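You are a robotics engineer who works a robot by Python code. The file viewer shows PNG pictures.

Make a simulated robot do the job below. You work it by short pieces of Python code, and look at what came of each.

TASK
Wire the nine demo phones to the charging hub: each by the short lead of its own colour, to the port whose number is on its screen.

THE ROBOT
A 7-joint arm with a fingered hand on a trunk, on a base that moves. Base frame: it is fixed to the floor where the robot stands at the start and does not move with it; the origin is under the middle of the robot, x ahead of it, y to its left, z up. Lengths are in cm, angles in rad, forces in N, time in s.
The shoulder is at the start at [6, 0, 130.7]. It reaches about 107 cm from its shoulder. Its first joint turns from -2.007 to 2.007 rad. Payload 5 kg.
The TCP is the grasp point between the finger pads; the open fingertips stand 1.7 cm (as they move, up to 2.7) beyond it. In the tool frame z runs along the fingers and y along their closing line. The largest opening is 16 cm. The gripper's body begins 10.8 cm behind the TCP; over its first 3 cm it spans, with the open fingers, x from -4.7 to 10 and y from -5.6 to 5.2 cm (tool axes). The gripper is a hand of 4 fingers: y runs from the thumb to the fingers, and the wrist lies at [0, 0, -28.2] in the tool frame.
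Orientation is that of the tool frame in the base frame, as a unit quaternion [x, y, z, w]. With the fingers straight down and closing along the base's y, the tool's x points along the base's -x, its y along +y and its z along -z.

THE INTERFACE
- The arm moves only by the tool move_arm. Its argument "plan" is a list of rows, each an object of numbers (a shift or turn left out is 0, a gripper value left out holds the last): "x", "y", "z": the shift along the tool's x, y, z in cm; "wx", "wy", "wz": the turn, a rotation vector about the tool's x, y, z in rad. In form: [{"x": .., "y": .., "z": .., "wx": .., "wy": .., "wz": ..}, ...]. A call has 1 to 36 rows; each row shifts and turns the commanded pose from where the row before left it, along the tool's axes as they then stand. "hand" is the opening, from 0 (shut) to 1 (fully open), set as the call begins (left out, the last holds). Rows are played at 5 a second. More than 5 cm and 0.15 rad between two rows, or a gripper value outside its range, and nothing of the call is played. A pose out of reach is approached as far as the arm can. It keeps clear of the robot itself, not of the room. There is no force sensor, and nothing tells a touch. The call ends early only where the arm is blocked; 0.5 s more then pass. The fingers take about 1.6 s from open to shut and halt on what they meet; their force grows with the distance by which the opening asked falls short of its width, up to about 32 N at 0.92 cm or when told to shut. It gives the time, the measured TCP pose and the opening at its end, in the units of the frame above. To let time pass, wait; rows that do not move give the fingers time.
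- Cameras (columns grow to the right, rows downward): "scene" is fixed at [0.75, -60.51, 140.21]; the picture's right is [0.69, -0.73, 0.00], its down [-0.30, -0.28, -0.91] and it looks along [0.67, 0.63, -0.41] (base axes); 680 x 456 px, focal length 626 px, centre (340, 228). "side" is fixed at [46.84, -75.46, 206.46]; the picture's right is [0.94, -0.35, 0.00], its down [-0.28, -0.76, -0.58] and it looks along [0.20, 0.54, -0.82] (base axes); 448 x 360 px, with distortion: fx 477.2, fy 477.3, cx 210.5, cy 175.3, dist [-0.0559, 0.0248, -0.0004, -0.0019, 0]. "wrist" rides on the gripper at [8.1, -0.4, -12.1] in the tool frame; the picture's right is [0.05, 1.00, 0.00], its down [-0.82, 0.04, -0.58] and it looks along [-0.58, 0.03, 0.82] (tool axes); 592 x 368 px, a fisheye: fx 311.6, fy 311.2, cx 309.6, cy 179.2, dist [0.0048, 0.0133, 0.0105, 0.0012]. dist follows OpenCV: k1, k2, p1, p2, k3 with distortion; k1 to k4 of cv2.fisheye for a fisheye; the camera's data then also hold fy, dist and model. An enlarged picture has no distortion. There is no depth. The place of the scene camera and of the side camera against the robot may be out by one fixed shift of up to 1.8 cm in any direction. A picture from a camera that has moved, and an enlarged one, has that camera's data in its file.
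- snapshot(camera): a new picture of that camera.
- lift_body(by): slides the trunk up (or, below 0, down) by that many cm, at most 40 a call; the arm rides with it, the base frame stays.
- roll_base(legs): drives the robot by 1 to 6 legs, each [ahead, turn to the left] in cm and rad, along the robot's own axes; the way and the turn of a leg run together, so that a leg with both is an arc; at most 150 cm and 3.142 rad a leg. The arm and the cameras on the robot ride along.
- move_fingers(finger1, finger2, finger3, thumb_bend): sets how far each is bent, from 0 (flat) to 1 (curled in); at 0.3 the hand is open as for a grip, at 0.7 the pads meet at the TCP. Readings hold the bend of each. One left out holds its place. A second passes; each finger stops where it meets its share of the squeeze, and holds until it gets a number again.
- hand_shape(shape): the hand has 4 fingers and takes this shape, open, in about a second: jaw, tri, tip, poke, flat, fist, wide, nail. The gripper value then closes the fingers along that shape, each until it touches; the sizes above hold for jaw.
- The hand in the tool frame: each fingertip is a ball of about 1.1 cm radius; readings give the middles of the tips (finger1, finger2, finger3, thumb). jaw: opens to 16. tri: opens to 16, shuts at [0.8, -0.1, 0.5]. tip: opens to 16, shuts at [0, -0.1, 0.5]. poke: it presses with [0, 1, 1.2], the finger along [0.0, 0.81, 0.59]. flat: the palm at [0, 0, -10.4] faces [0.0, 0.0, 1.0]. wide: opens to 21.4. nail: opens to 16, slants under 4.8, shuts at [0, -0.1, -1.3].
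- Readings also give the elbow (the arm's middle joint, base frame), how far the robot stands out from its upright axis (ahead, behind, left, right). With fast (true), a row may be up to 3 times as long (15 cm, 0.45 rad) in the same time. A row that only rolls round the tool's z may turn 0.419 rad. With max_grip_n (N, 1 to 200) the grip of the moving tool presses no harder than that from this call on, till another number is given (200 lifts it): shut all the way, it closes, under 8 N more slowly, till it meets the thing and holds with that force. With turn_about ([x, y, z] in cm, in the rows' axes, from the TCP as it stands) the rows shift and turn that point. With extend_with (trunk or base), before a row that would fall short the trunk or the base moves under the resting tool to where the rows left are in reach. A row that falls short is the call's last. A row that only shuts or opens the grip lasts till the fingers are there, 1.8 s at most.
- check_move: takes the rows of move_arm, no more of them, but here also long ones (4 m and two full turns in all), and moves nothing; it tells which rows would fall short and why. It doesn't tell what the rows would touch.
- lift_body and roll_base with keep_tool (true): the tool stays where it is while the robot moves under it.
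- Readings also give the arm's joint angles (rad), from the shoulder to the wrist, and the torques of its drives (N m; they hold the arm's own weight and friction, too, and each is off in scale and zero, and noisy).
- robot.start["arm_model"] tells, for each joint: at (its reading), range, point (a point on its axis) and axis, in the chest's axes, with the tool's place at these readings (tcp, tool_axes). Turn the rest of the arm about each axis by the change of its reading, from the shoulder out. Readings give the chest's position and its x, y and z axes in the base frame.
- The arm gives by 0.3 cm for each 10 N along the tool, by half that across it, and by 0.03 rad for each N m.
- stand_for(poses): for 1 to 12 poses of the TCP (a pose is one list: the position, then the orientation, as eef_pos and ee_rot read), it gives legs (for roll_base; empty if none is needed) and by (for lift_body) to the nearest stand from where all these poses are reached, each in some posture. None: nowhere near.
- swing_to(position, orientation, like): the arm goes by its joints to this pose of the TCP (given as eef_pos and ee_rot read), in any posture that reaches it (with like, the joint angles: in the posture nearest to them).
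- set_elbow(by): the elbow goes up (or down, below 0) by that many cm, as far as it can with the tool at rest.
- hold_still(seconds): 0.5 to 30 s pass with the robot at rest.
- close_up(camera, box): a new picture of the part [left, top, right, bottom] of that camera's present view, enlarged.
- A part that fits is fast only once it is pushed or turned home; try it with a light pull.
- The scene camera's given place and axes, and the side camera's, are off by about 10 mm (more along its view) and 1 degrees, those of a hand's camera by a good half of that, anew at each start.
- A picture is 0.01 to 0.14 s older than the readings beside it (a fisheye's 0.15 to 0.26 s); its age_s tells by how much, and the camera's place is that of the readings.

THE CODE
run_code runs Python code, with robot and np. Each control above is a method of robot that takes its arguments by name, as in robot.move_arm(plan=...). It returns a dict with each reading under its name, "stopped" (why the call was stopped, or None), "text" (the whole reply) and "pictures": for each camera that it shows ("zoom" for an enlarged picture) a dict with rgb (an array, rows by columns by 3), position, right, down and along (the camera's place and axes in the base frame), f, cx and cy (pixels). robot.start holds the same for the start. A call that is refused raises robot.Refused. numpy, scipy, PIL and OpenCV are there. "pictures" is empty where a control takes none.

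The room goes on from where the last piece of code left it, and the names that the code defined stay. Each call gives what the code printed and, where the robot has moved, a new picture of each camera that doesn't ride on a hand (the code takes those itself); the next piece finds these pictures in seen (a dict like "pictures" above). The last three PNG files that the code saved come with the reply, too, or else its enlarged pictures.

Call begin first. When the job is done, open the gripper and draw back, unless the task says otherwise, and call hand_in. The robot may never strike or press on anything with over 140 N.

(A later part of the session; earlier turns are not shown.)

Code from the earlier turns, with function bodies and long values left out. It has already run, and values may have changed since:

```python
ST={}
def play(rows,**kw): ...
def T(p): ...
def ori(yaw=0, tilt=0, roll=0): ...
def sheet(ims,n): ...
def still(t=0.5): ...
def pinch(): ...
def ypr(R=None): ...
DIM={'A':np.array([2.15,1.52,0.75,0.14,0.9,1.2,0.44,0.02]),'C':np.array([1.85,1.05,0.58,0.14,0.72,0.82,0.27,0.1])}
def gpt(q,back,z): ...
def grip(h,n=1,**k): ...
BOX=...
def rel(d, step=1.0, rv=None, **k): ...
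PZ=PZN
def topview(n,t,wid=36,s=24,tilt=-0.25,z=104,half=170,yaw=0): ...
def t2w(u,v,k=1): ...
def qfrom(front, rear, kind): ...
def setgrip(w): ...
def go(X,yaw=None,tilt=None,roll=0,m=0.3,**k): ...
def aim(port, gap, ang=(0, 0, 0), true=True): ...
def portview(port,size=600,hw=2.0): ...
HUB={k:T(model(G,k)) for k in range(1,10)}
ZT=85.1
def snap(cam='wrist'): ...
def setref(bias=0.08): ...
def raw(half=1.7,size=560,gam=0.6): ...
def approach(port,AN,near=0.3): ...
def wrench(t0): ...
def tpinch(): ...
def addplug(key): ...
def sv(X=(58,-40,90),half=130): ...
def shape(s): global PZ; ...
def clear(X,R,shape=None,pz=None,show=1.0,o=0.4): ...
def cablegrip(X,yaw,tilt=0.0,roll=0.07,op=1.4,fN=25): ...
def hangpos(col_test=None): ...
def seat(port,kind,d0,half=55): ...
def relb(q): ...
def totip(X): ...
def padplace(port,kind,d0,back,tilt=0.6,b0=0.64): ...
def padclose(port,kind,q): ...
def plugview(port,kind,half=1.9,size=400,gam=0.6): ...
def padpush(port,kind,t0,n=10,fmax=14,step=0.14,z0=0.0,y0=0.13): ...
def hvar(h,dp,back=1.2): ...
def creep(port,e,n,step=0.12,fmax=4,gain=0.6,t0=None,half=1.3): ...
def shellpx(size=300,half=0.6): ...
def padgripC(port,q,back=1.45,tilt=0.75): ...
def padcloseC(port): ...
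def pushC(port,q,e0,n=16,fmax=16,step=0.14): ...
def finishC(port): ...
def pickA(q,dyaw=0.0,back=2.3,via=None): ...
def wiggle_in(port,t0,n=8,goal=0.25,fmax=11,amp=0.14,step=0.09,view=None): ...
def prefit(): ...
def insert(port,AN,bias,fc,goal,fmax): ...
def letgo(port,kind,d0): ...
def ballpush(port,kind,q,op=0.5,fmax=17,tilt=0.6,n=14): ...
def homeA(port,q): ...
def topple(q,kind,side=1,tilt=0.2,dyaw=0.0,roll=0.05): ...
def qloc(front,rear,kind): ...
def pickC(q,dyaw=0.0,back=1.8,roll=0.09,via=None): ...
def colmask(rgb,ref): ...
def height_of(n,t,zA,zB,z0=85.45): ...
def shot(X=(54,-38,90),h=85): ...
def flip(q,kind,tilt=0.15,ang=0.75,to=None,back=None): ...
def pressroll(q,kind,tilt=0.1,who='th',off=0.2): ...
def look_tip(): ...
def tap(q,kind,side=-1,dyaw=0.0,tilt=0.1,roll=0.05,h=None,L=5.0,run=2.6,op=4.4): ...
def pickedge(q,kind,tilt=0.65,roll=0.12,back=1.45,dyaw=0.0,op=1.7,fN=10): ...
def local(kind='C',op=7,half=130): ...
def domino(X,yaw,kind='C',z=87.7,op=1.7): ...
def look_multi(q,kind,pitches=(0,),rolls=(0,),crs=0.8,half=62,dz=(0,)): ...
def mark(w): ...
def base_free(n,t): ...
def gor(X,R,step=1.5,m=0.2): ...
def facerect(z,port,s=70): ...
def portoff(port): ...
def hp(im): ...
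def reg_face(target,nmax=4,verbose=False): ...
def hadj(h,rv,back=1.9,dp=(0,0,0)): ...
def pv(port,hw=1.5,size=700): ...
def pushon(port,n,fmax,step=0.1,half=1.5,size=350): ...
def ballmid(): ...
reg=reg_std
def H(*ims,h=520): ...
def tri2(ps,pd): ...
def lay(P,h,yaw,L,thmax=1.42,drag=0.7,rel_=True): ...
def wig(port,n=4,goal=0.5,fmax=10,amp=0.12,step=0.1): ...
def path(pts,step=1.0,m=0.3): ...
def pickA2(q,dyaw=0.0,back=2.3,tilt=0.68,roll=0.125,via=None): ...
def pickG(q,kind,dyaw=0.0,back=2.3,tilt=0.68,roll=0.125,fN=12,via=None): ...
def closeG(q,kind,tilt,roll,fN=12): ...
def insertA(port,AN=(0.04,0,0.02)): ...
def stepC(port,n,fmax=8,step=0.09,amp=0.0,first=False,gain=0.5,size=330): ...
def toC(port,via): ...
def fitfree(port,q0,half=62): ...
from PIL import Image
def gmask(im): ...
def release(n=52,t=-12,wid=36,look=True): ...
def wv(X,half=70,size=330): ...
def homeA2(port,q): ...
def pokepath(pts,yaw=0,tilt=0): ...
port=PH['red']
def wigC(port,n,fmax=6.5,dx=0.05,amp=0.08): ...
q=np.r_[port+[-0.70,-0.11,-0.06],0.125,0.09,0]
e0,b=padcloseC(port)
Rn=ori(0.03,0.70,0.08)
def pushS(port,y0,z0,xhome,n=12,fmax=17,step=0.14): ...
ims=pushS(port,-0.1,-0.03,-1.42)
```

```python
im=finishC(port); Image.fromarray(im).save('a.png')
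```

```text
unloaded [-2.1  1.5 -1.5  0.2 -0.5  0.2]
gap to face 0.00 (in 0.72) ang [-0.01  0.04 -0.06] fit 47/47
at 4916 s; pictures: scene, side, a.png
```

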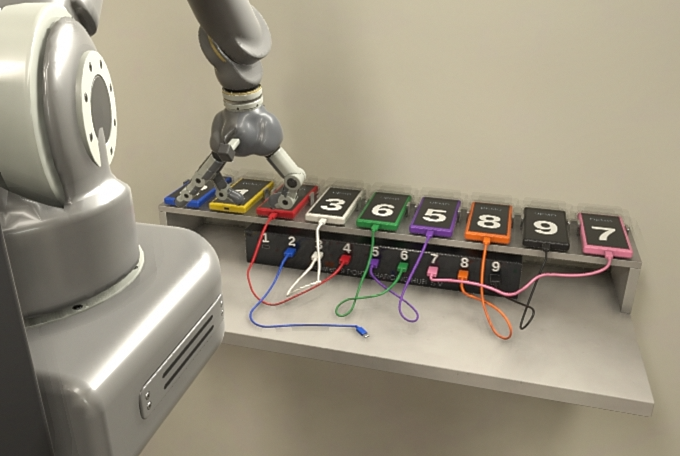

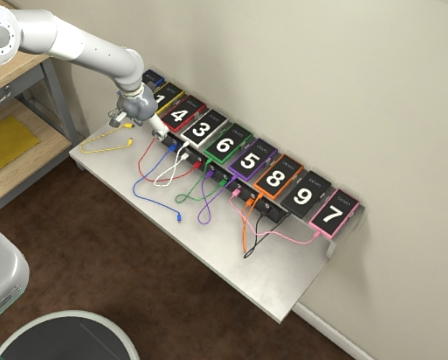

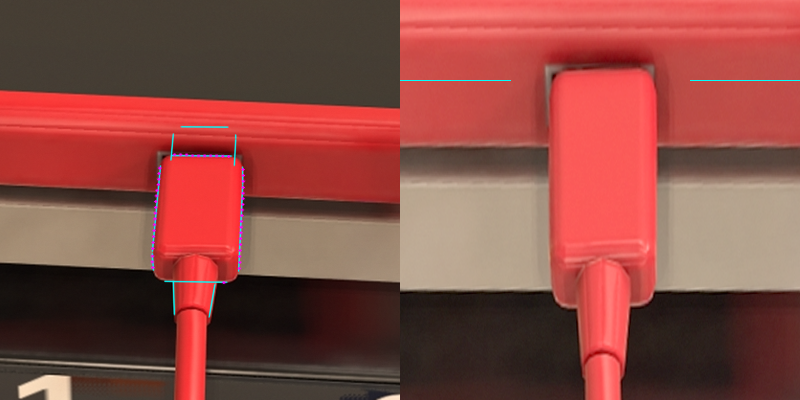

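```python
addplug('red'); go([54,-8,105],0,0.0,0,step=2.5); setgrip(14); im=topview(52,-6,36,28,z=106,half=190); ST['yaw']=0
Image.fromarray(im).save('a.png'); print(ST['r']['joint angles'])
```

```text
[-0.424, 0.757, -0.206, 1.583, -0.108, 1.26, -1.782]
at 4921 s; pictures: scene, side, a.png
```

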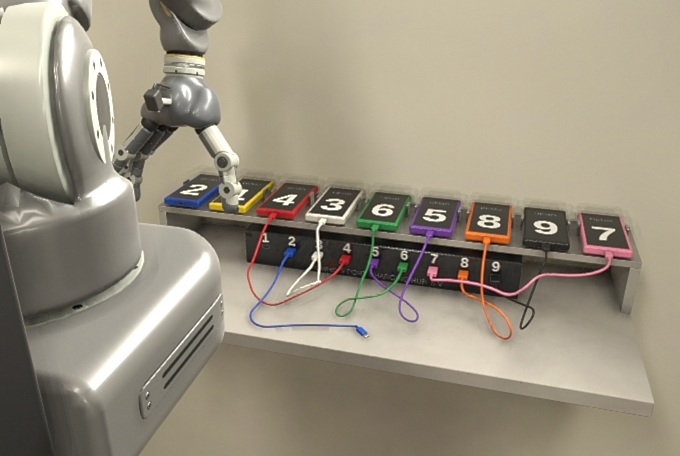

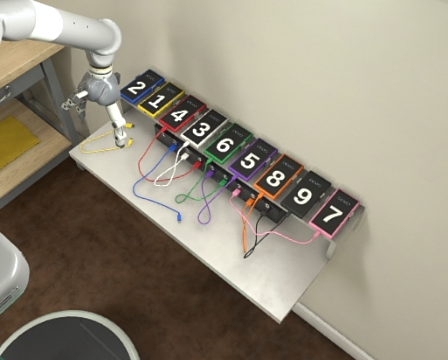

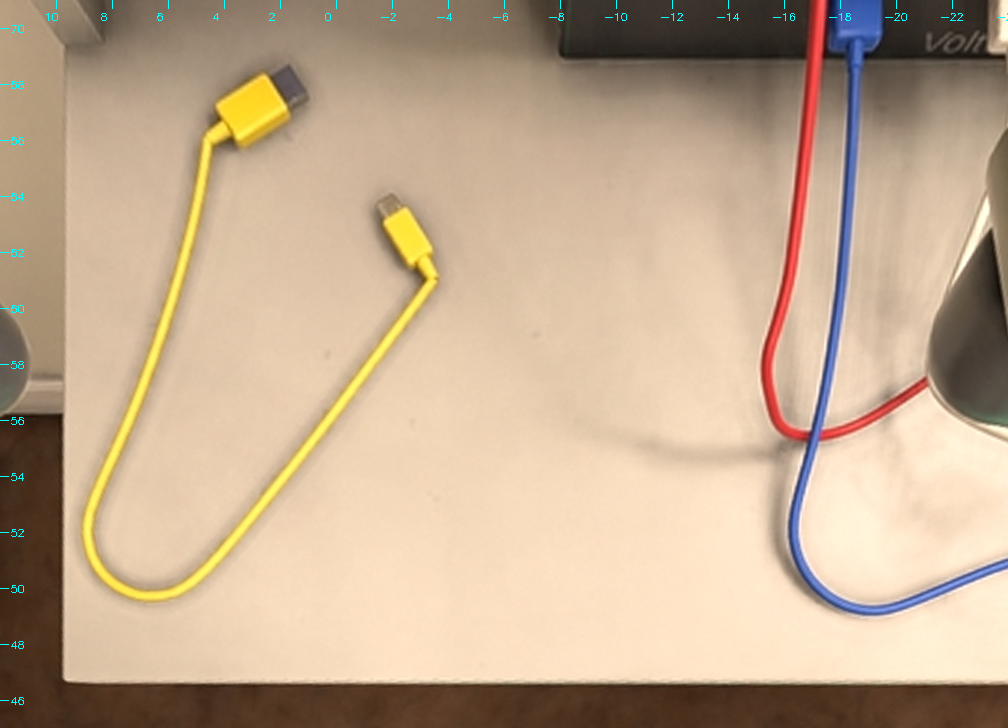

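```python
setgrip(14); im=topview(52,-6,36,28,z=106,half=190); ST['yaw']=0
from PIL import Image
Image.fromarray(im).save('a.png') if isinstance(im,np.ndarray) else print(type(im))
```

```text
at 4922 s; pictures: scene, side, a.png
```

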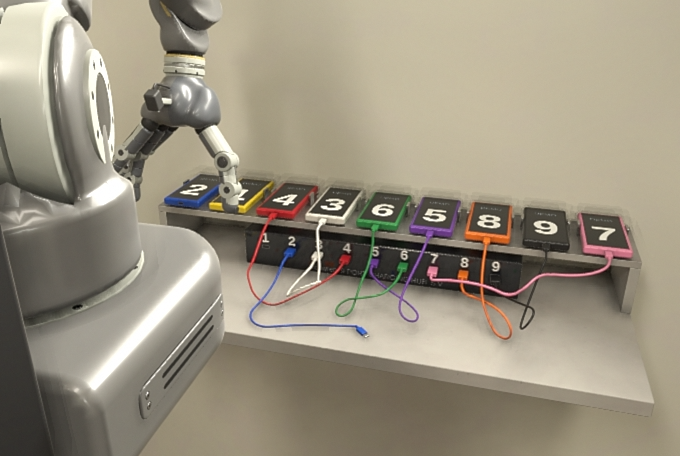

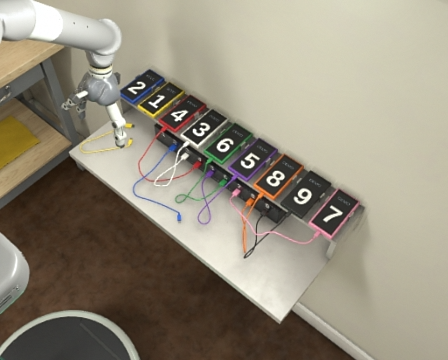

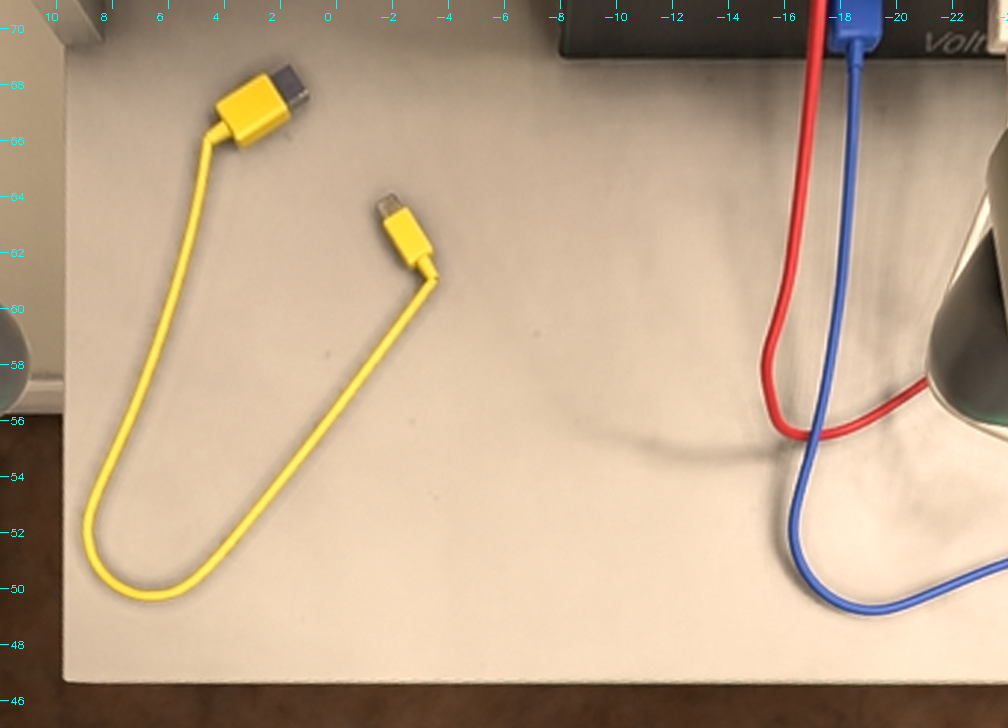

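```python
P=t2w(172,308); print(P)
a=cablegrip(P,-0.25,0,roll=-0.03,fN=20)
X=pinch(); print(X)
go([X[0]-6.0,X[1]-0.6,ZT+2.0],-0.25,0,-0.03,step=0.7); still()
w=sv([56,2,86],14)
Image.fromarray(H(a,w,h=420)).save('a.png')
```

```text
[60.     5.857]
[]
touch [59.987  5.902 86.112] [0.306 0.33  2.12 ]
nail 0.0 [0.17, 0.75, 0.17, 0.84] [[2.92, 10.59, -0.06], [-0.01, 0.72, -1.13], [-3.04, 10.63, -0.06], [-0.03, -1.0, -1.27]]
[59.894  6.065 87.551]
at 4948 s; pictures: scene, side, a.png
```

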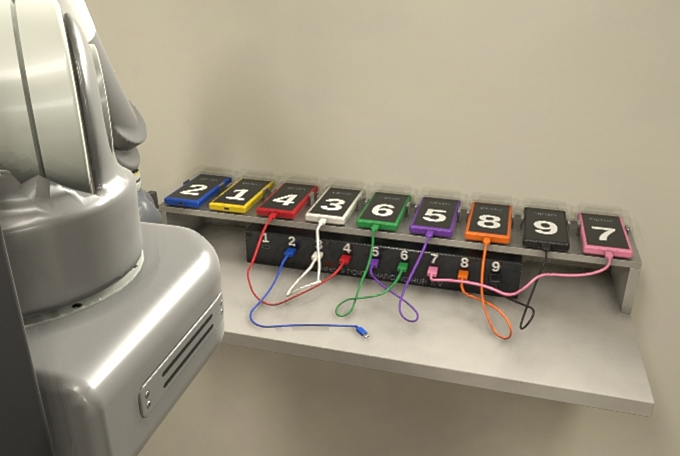

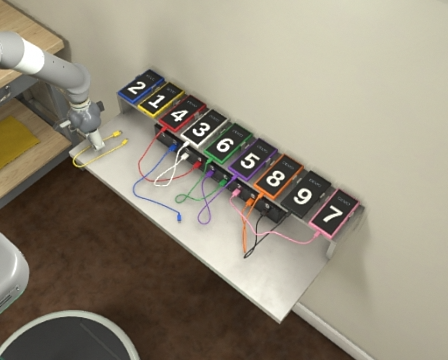

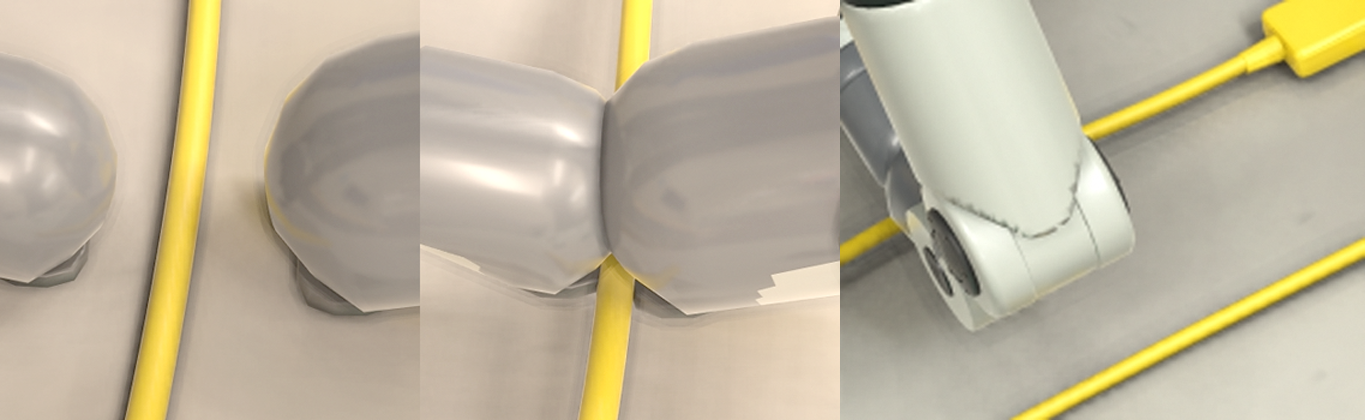

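```python
grip(0.0,max_grip_n=3); still(0.5)
im=release(52,-6)
Image.fromarray(im).save('a.png')
```

```text
at 4959 s; pictures: scene, side, a.png
```

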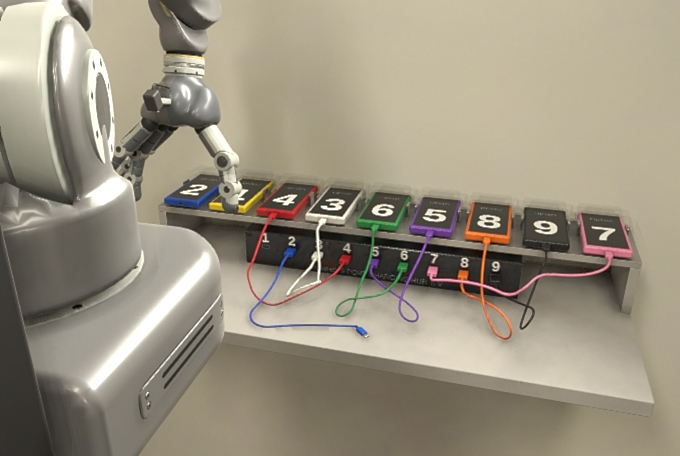

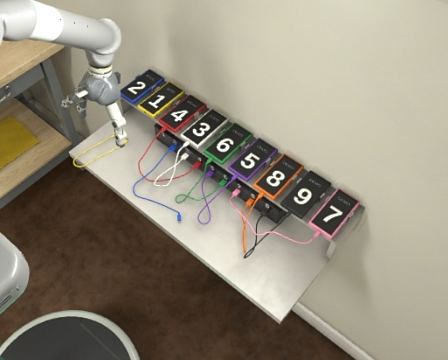

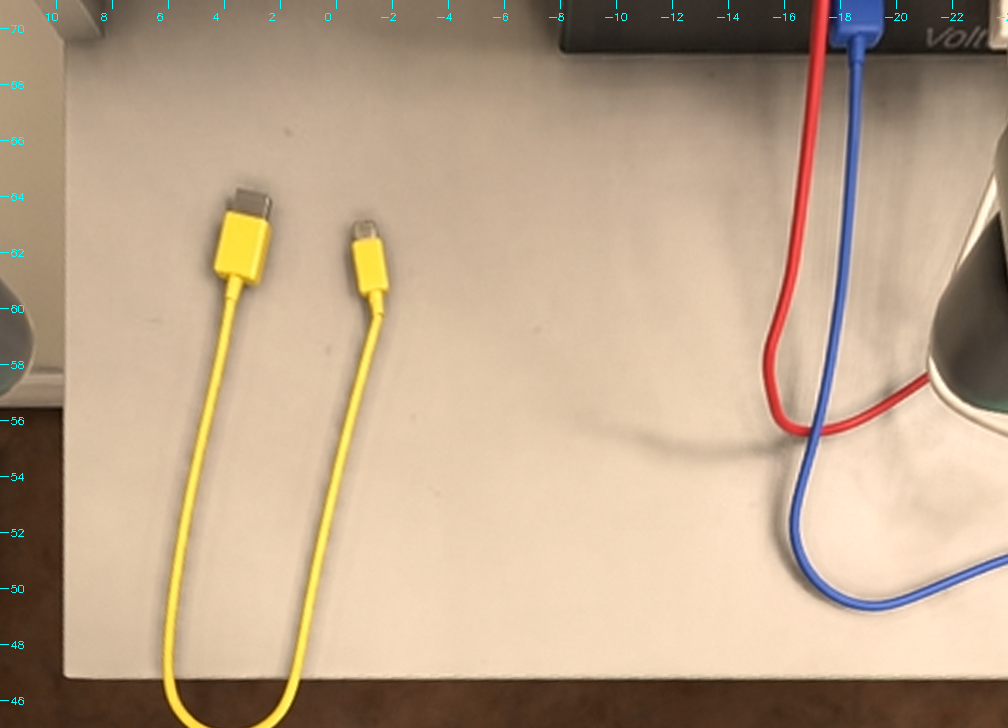

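```python
q=qfrom((254,190),(238,281),'A'); print(q, DIM)
Image.fromarray(im[100:500,100:600]).save('a.png')
```

```text
[63.205  3.106 85.475 -0.174 -0.03   0.   ] {'A': array([2.15, 1.52, 0.75, 0.14, 0.9 , 1.2 , 0.44, 0.02]), 'C': array([1.85, 1.05, 0.58, 0.14, 0.72, 0.82, 0.27, 0.1 ])}
at 4959 s; pictures: a.png
```

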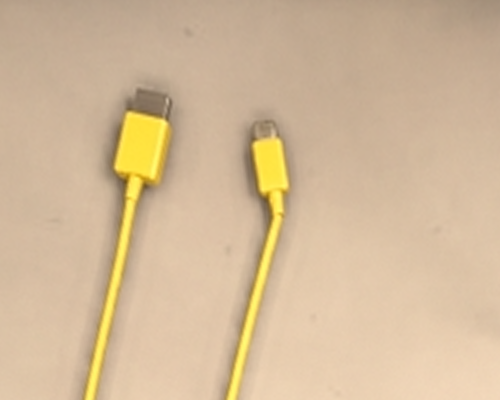

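```python
BOX['tmp']=([59.8,-1.9,85.1],[63.1,-0.6,85.7])
for dy in (0,0.1,-0.1):
    R=ori(q[3]+dy,0.68,0.135); print(dy,clear(gpt(q,2.2,ZT+1.1),R,show=1.5,o=0.4))
del BOX['tmp']
Image.fromarray(im[100:500,100:600]).save('a.png')
```

```text
0 [('f2', 'table', 0.2), ('th', 'table', -0.4), ('th', 'tmp', -0.91)]
0.1 [('f2', 'table', 0.2), ('th', 'table', -0.4), ('th', 'tmp', -0.91)]
-0.1 [('f2', 'table', 0.2), ('th', 'table', -0.4), ('th', 'tmp', -0.77)]
at 4959 s; pictures: a.png
```

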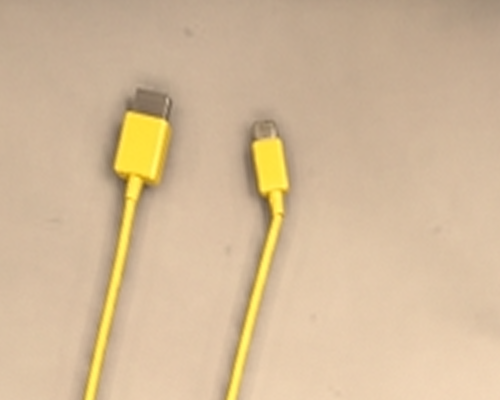

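```python
Image.fromarray(im[100:500,100:600]).save('a.png')
```

```text
at 4959 s; pictures: a.png
```

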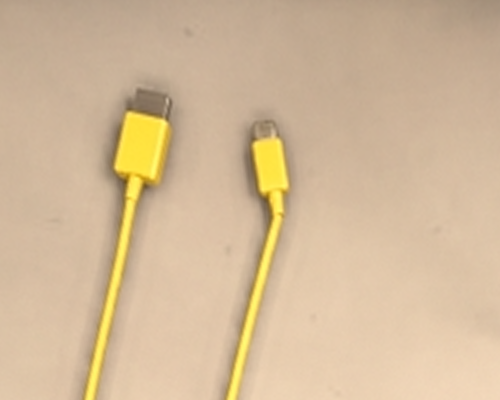

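```python
go([55,0,102],0,0,0,step=2.5); shape('poke'); print(clear([61.2,1.0,86.5],ori(0,0,0),show=1.5))
pokepath([(61.1,1.05),(61.1,-2.8)],0,0)
go([52,-6,102],0,0,0,step=2.5); shape('nail'); setgrip(14); im=topview(52,-6,36,28,z=106,half=190); ST['yaw']=0
Image.fromarray(im).save('a.png')
```

```text
poke 0.0 [0.81, 0.81, 0.81, 0.35] [[2.97, 1.38, -3.96], [0.01, 1.4, -3.9], [-2.97, 1.45, -3.95], [-0.06, 0.02, 0.4]]
[('th', 'table', 0.1)]
touch [60.934  1.111 86.32 ] [-0.905 -0.07   5.222]
nail 15.9 [0.01, 0.3, 0.01, 0.3] [[2.95, 12.55, -1.47], [0.06, 9.01, 0.59], [-2.99, 12.5, -1.52], [0.06, -9.15, 0.39]]
at 4990 s; pictures: scene, side, a.png
```

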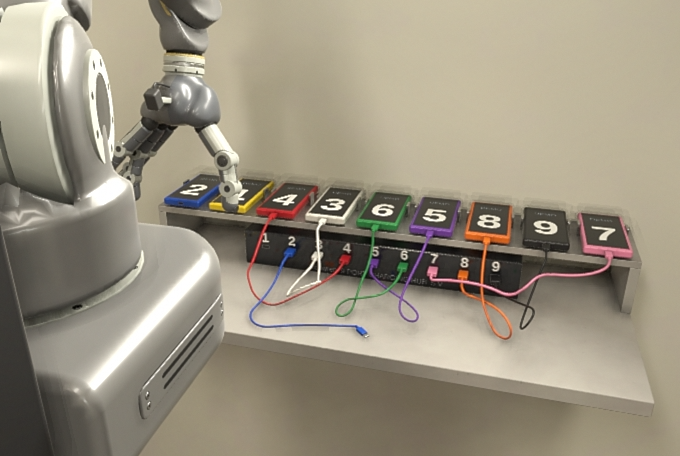

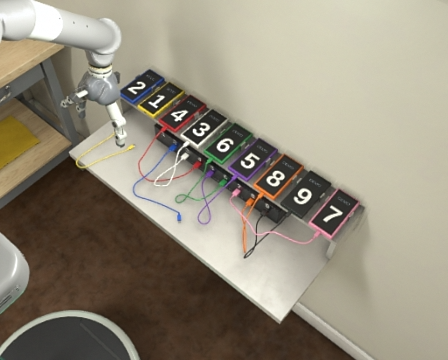

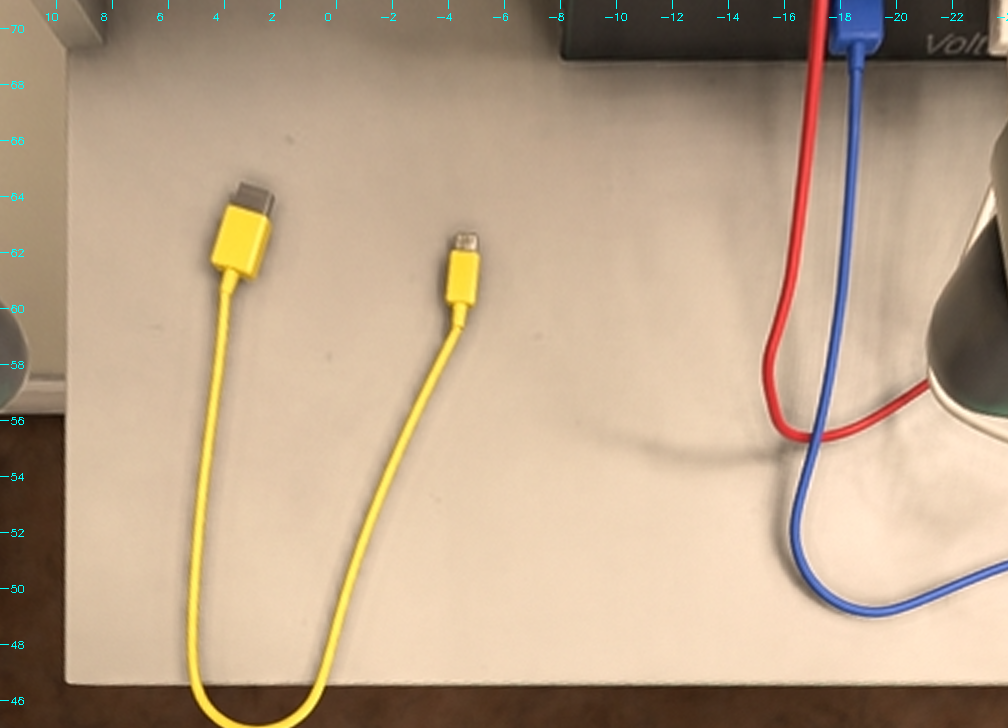

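```python
q=qfrom((257,184),(233,277),'A'); print(q)
q,ims=pickG(q,'A',0.0,2.2,0.68,0.135)
print(q)
Image.fromarray(H(*ims,raw(half=2.5,size=400),h=420)).save('a.png')
```

```text
[63.373  3.094 85.475 -0.253 -0.03   0.   ]
plug [63.57  3.22 85.45 -0.3  -0.    0.01] fit 107/107 balls [-2.37  2.11  4.09] [-2.23 -2.43  3.89]
[]
plug [63.65  3.15 85.34 -0.3  -0.    0.  ] fit 71/75 balls [-2.2   2.1   2.04] [-2.3 -2.4  1.5]
touch [61.484  3.796 86.674] [ 0.046 -0.618  3.09 ]
plug [63.72  3.17 85.44 -0.3  -0.   -0.  ] fit 52/58 balls [-2.1   2.12  1.53] [-2.2  -2.39  0.99]
err [-0.03  0.1   0.  ]
[63.725  3.172 85.438 -0.301 -0.004 -0.   ]
at 5004 s; pictures: scene, side, a.png
```

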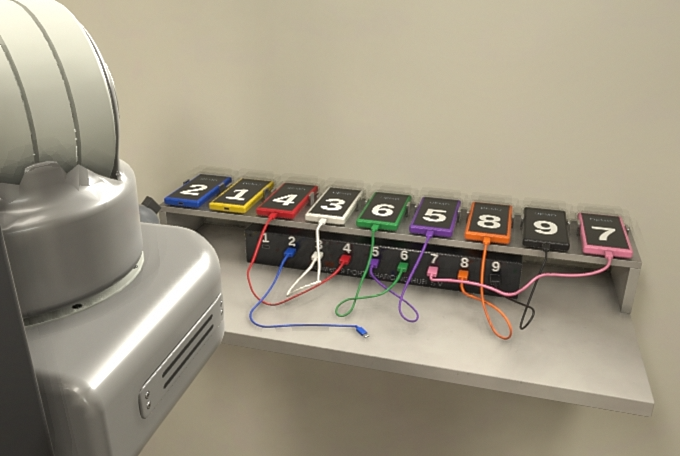

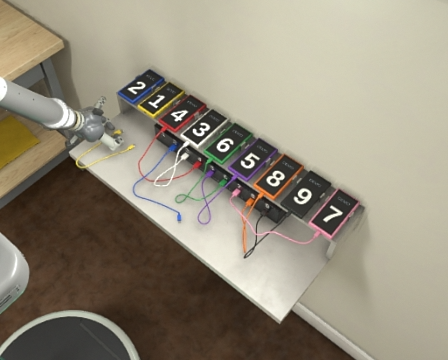

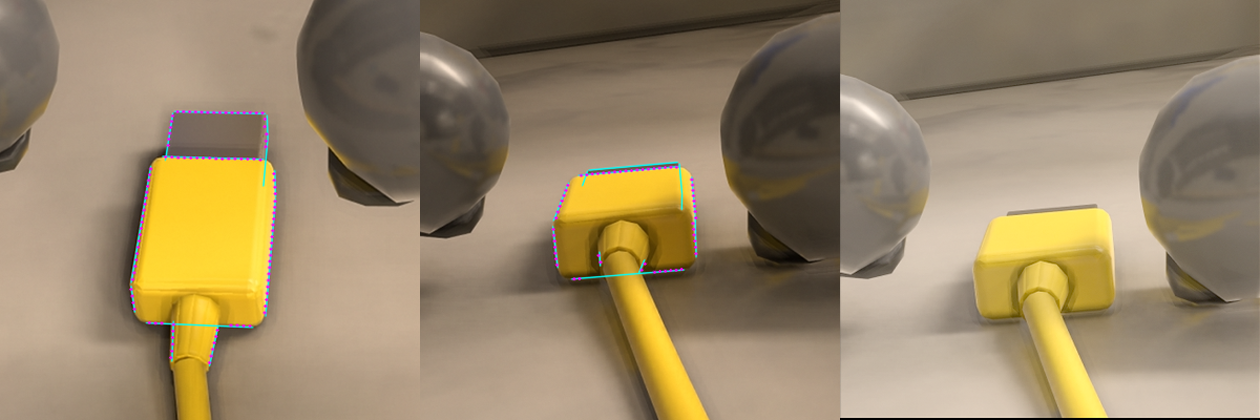

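```python
a=closeG(q,'A',0.68,0.135,fN=12)
Image.fromarray(H(a,raw(half=2.5,size=400),sv([58,0,86],30),h=420)).save('a.png')
```

```text
nail 0.82 [0.27, 0.73, 0.28, 0.58] [[3.03, 9.49, 0.34], [-0.02, 1.29, -1.2], [-2.97, 9.48, 0.39], [0.01, -1.84, -1.42]]
in hand: tilt 0.579 yaw 0.008 roll -0.063 pos [-1.203 -0.238  0.89 ] fit 42 37 0.0019 balls [-2.12  1.47  1.2 ] [-2.29 -1.66  1.17]
at 5008 s; pictures: scene, side, a.png
```

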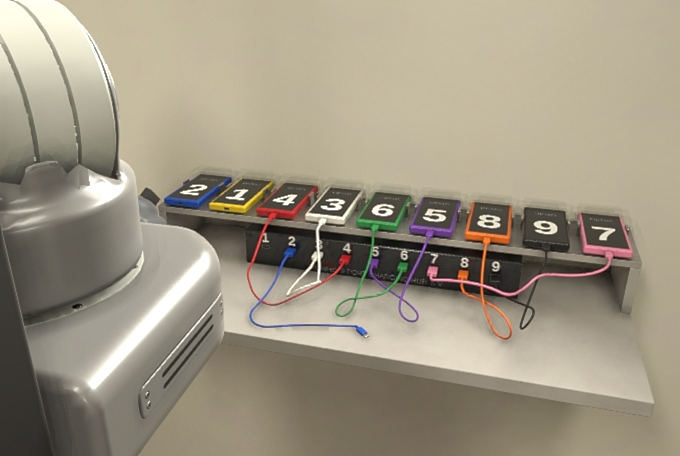

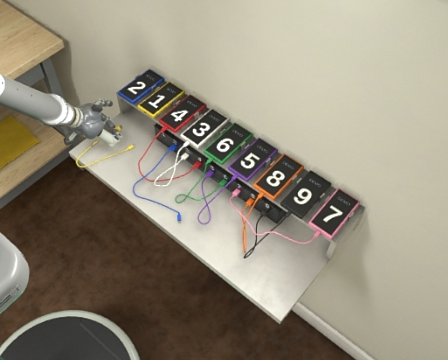

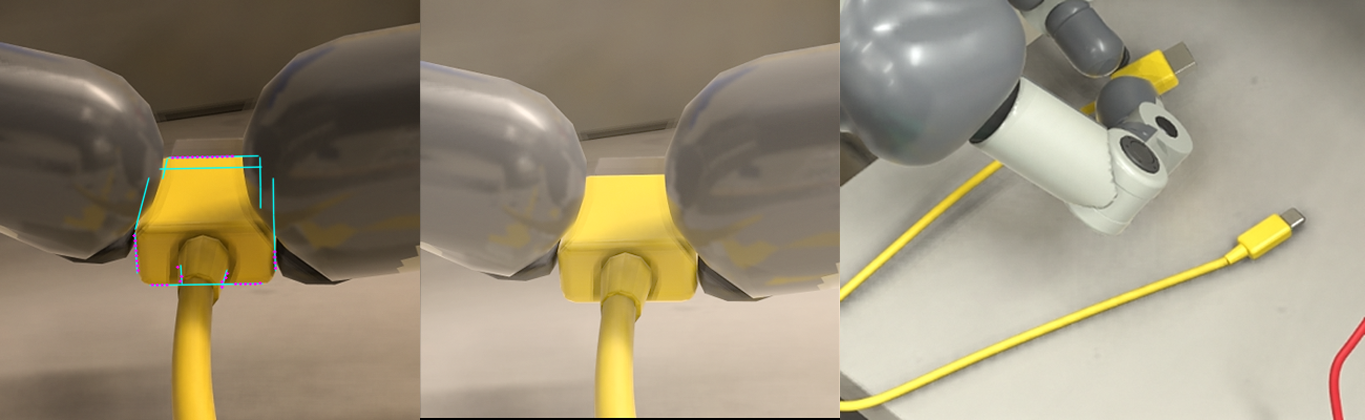

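```python
play([{}],max_grip_n=20)
go([61.0,3.5,93],-0.15,0.65,0.06,step=1.2); still(); a=sv([56,-3,87],22)
go([61.0,-7.2,93],0,0.65,0.06,step=1.2); still(); b=sv([56,-3,87],22)
Image.fromarray(H(a,b,raw(half=2.5,size=400),h=450)).save('a.png')
```

```text
at 5014 s; pictures: scene, side, a.png
```

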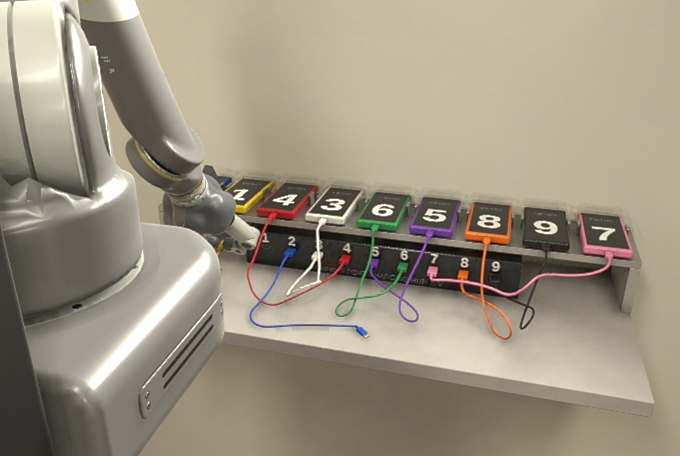

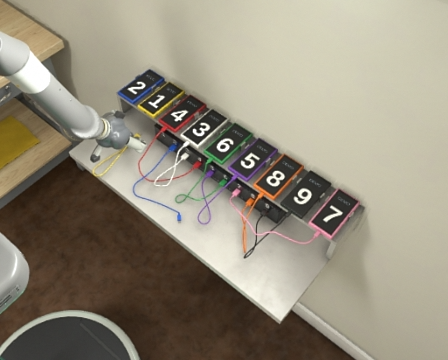

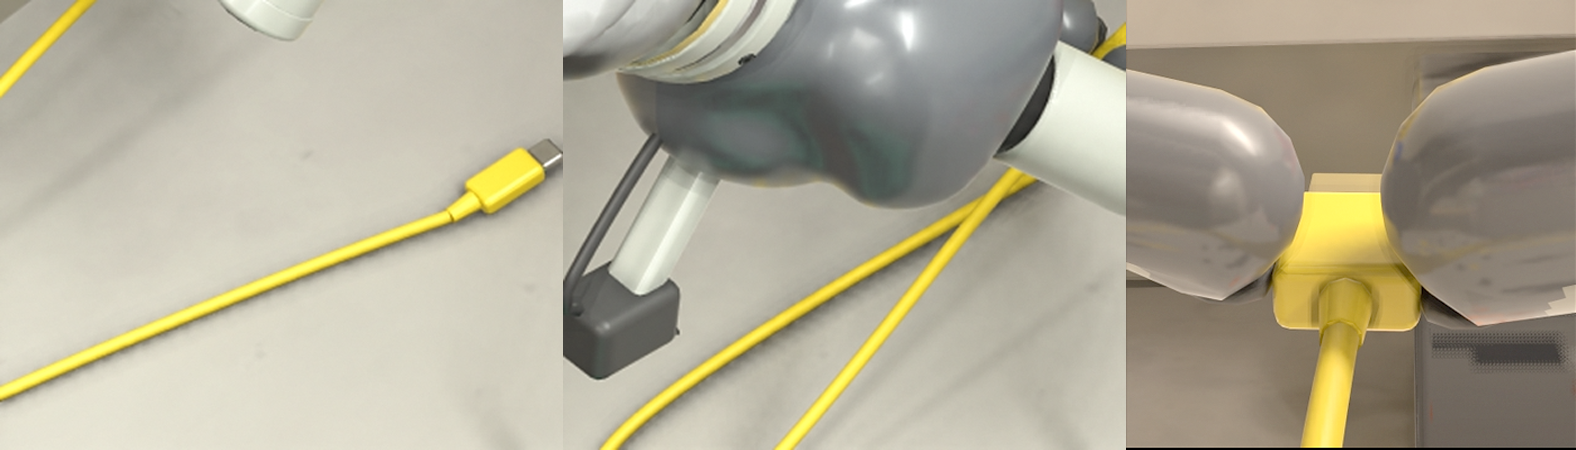

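```python
w=snap()
Image.fromarray(H(w['rgb'],sv([56,-3,87],45),h=600)).save('a.png')
```

```text
at 5014 s; pictures: a.png
```

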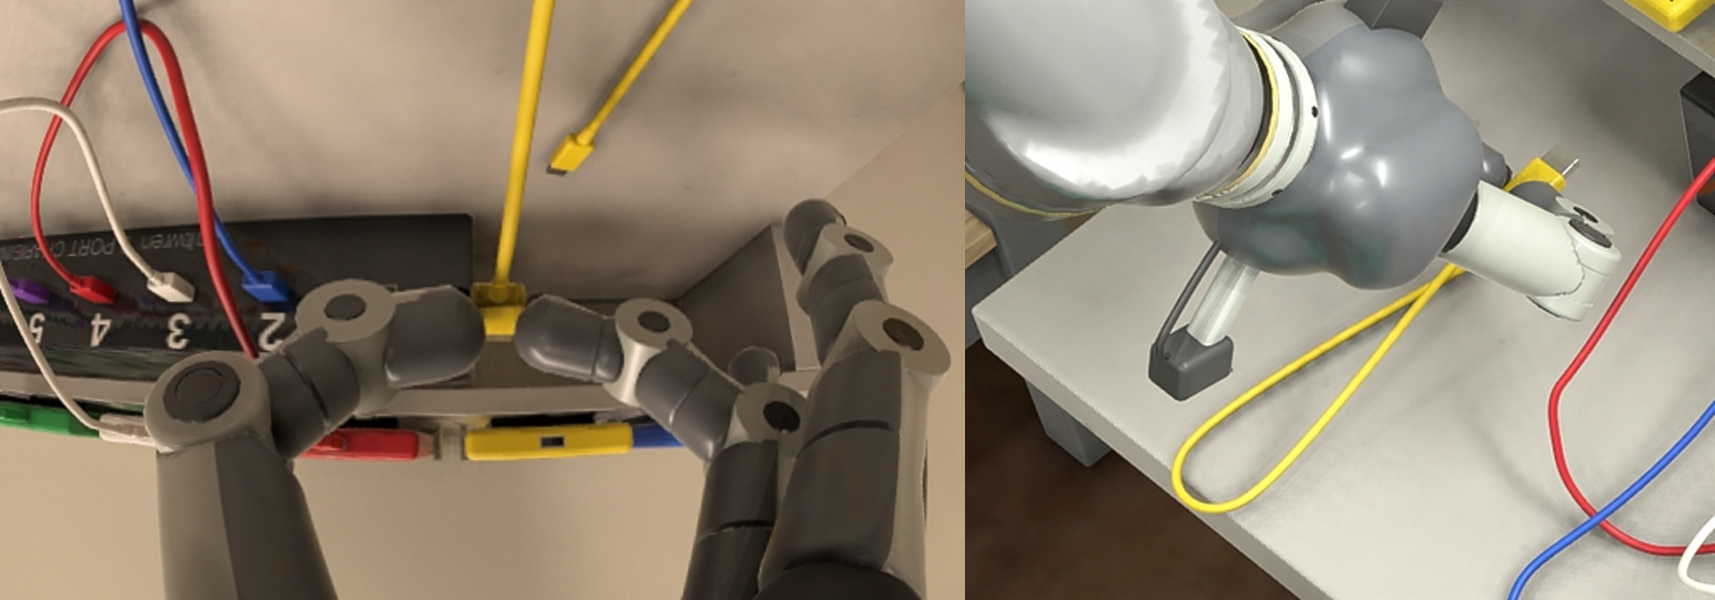

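```python
port=HUB[1].copy(); print(port)
go([61.5,port[1]+5,90.3],0,0.65,0.06,step=1.0); still()
a=prefit(); setref(0.1); AN=(0.04,0,0.01)
p,R=aim(port,1.5,AN); print(ypr(R), T(p+R@PZ), clear(T(p+R@PZ),R,o=0.1,show=1.0))
Image.fromarray(H(a,raw(half=2.0,size=400),h=500)).save('a.png')
```

```text
[ 69.224 -12.17   88.884]
fingers 13.21 [0.0, 0.73, 0.01, 0.59] [[2.97, 12.55, -1.66], [-0.04, 1.36, -1.03], [-3.04, 12.61, -1.62], [0.01, -1.81, -1.17]]
in hand: tilt 0.479 yaw 0.003 roll -0.003 pos [-1.268 -0.26   0.904] fit 62 59 0.0044 balls [-1.98  1.62  1.16] [-2.09 -1.55  1.25]
[0.037 0.479 0.013] [ 64.598 -12.149  90.281] []
at 5018 s; pictures: scene, side, a.png
```

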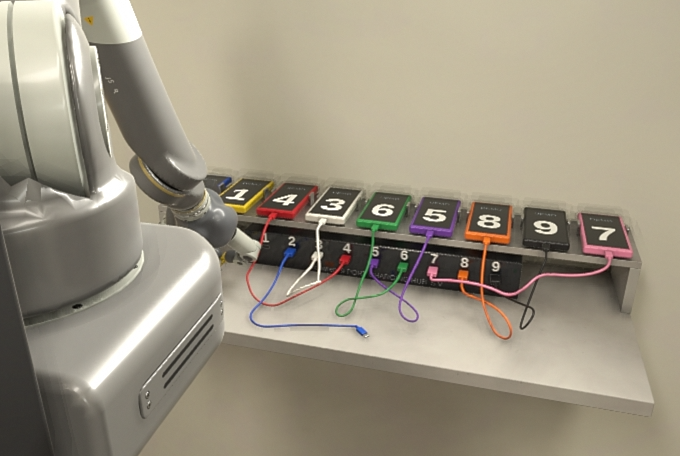

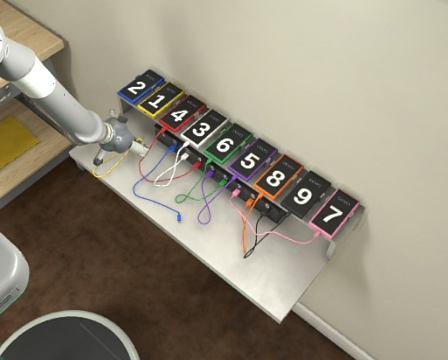

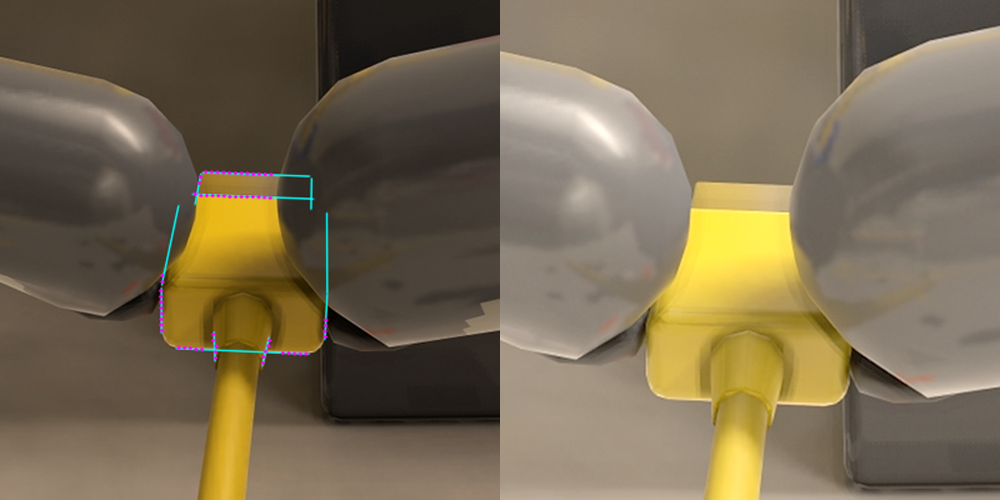

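```python
p2,R2=aim(port,-0.5,AN); print(clear(T(p2+R2@PZ),R2,o=0.1,show=1.5))
X=T(p+R@PZ); a=ypr(R)
go([X[0]-0.5,port[1]+5,X[2]],a[0],a[1],a[2],step=0.8); go([X[0]-0.3,X[1],X[2]],a[0],a[1],a[2],step=0.6); still()
e=approach(port,AN,near=0.35)
Image.fromarray(H(portview(port),sv([64,-12,90],25),h=520)).save('a.png')
```

```text
[('th', 'hub', 1.31), ('th', 'A2', 0.26), ('f3', 'shelf', 0.39), ('f3', 'phones', 0.58)]
tip [-1.85  0.07  0.12] ang [ 0.04 -0.    0.01] | out 1.69 tilt 0.479 fit 0/0 reg 2 0.000
hand [0.037 0.479 0.013] [('th', 'A2', 0.62)]
tip [-0.76  0.01  0.03] ang [ 0.04 -0.    0.01] | out 1.69 tilt 0.479 fit 0/0 reg 2 0.001
tip [-0.36  0.02  0.  ] ang [0.04 0.   0.01] | out 1.69 tilt 0.479 fit 0/0 reg 2 0.000
at 5024 s; pictures: scene, side, a.png
```

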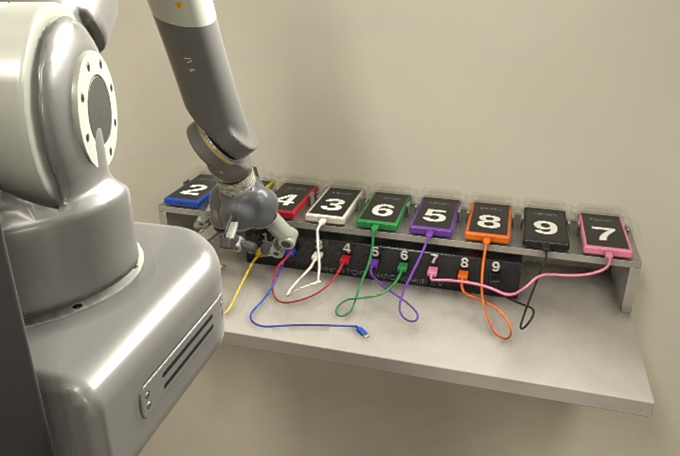

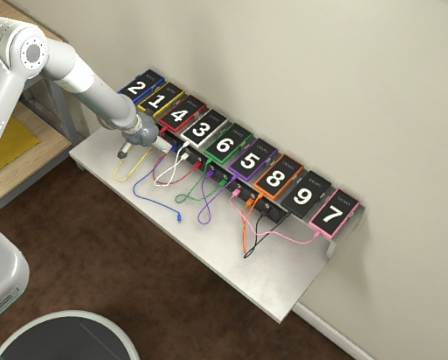

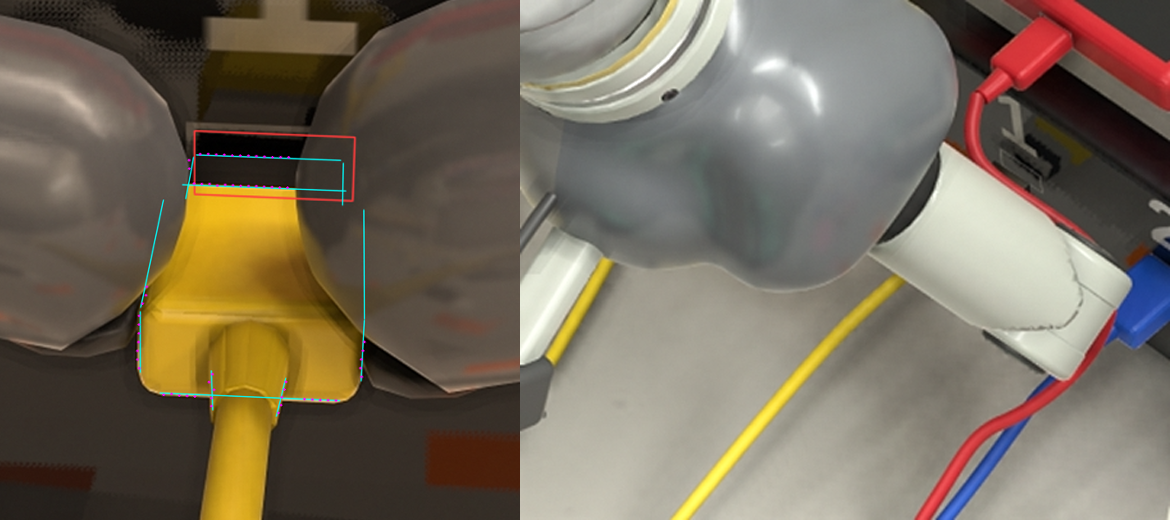

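```python
e,ims=creep(port,e,8,step=0.12,fmax=5,half=1.5)
Image.fromarray(sheet(ims,4)).save('a.png')
```

```text
F [0.7 0.2 0.1] Mz 0.09 tip [-0.26  0.01  0.  ] reg 2 0.000
F [-0.8  0.5  1.3] Mz -0.11 tip [-0.15 -0.03  0.01] reg 2 0.001
F [0.5 0.  0.9] Mz 0.05 tip [-0.05  0.    0.03] reg 2 0.000
F [-2.2 -0.1  0.9] Mz -0.14 tip [-0.    0.03  0.03] reg 2 0.000
F [-3.2 -0.   0.4] Mz 0.06 tip [ 0.05 -0.    0.03] reg 2 0.001
F [-4.3  1.3  1.2] Mz -0.23 tip [ 0.16 -0.03  0.03] reg 2 0.001
F [-4.6  1.4  0.8] Mz -0.15 tip [ 0.17 -0.04  0.02] reg 2 0.001
F [-6.4  1.2  1.6] Mz -0.09 tip [ 0.21 -0.04  0.01] reg 2 0.001
at 5032 s; pictures: scene, side, a.png
```

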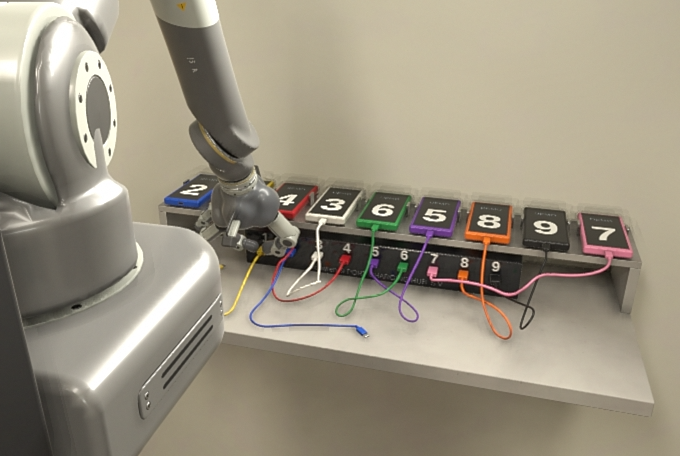

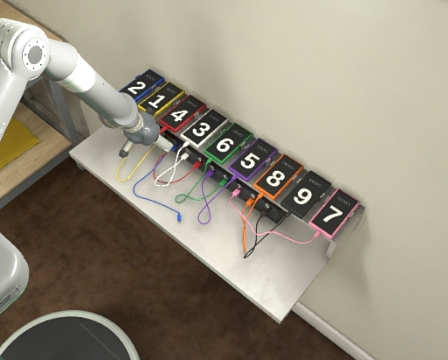

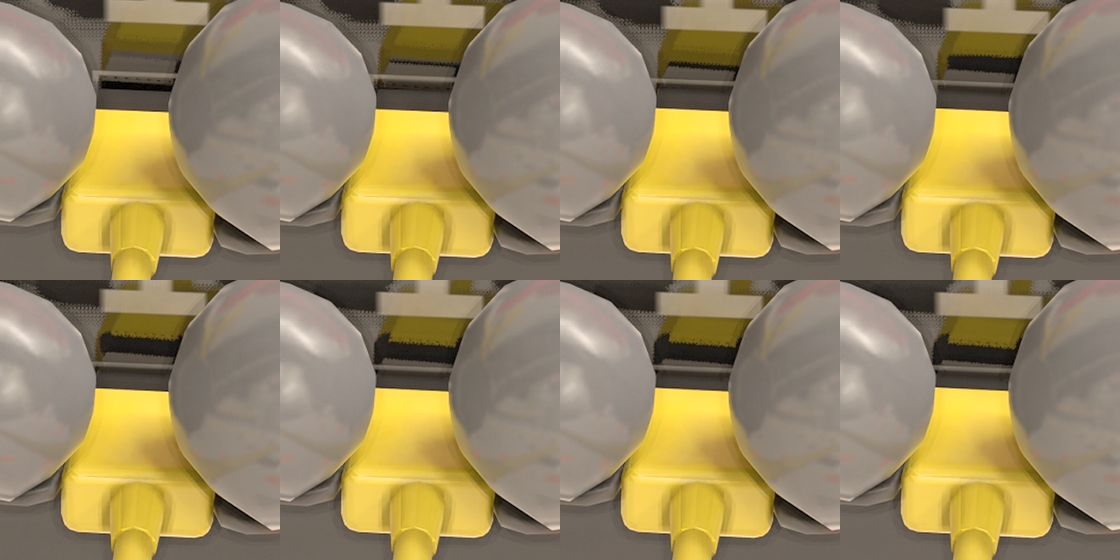

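```python
ims=wig(port,5,0.36,9)
Image.fromarray(H(*ims,sv([64,-12,90],25),h=330)).save('a.png')
```

```text
[-8.4  0.7  1.7] Mz -0.08 [ 0.28 -0.04  0.01]
[-8.9  2.5  1.9] Mz -0.17 [ 0.29 -0.06  0.  ]
[-9.7 -1.8  3.1] Mz 0.30 [ 0.35 -0.05 -0.01]
[-11.7   2.7   2.7] Mz -0.51 [ 0.34 -0.05 -0.01]
[-9.6 -1.2 -0.1] Mz 0.02 [ 0.4  -0.05 -0.  ]
at 5037 s; pictures: scene, side
```

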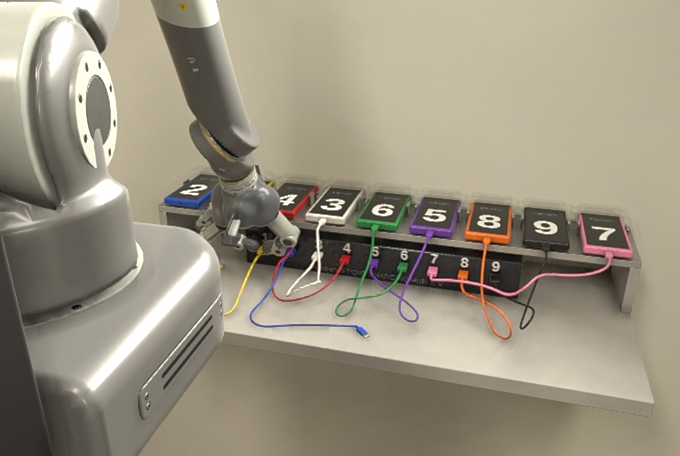

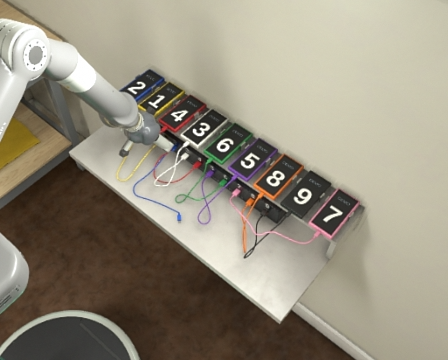

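```python
q,o=letgo(port,'A',0.35)
Image.fromarray(H(ims[-1],o['im'],sv([64,-12,90],25),h=450)).save('b.png')
```

```text
unloaded [-1.3 -1.8 -2.3  0.3  0.3  0.1]
gap to face 0.45 (in 0.45) ang [-0. -0. -0.] fit 64/67
at 5043 s; pictures: scene, side, b.png
```

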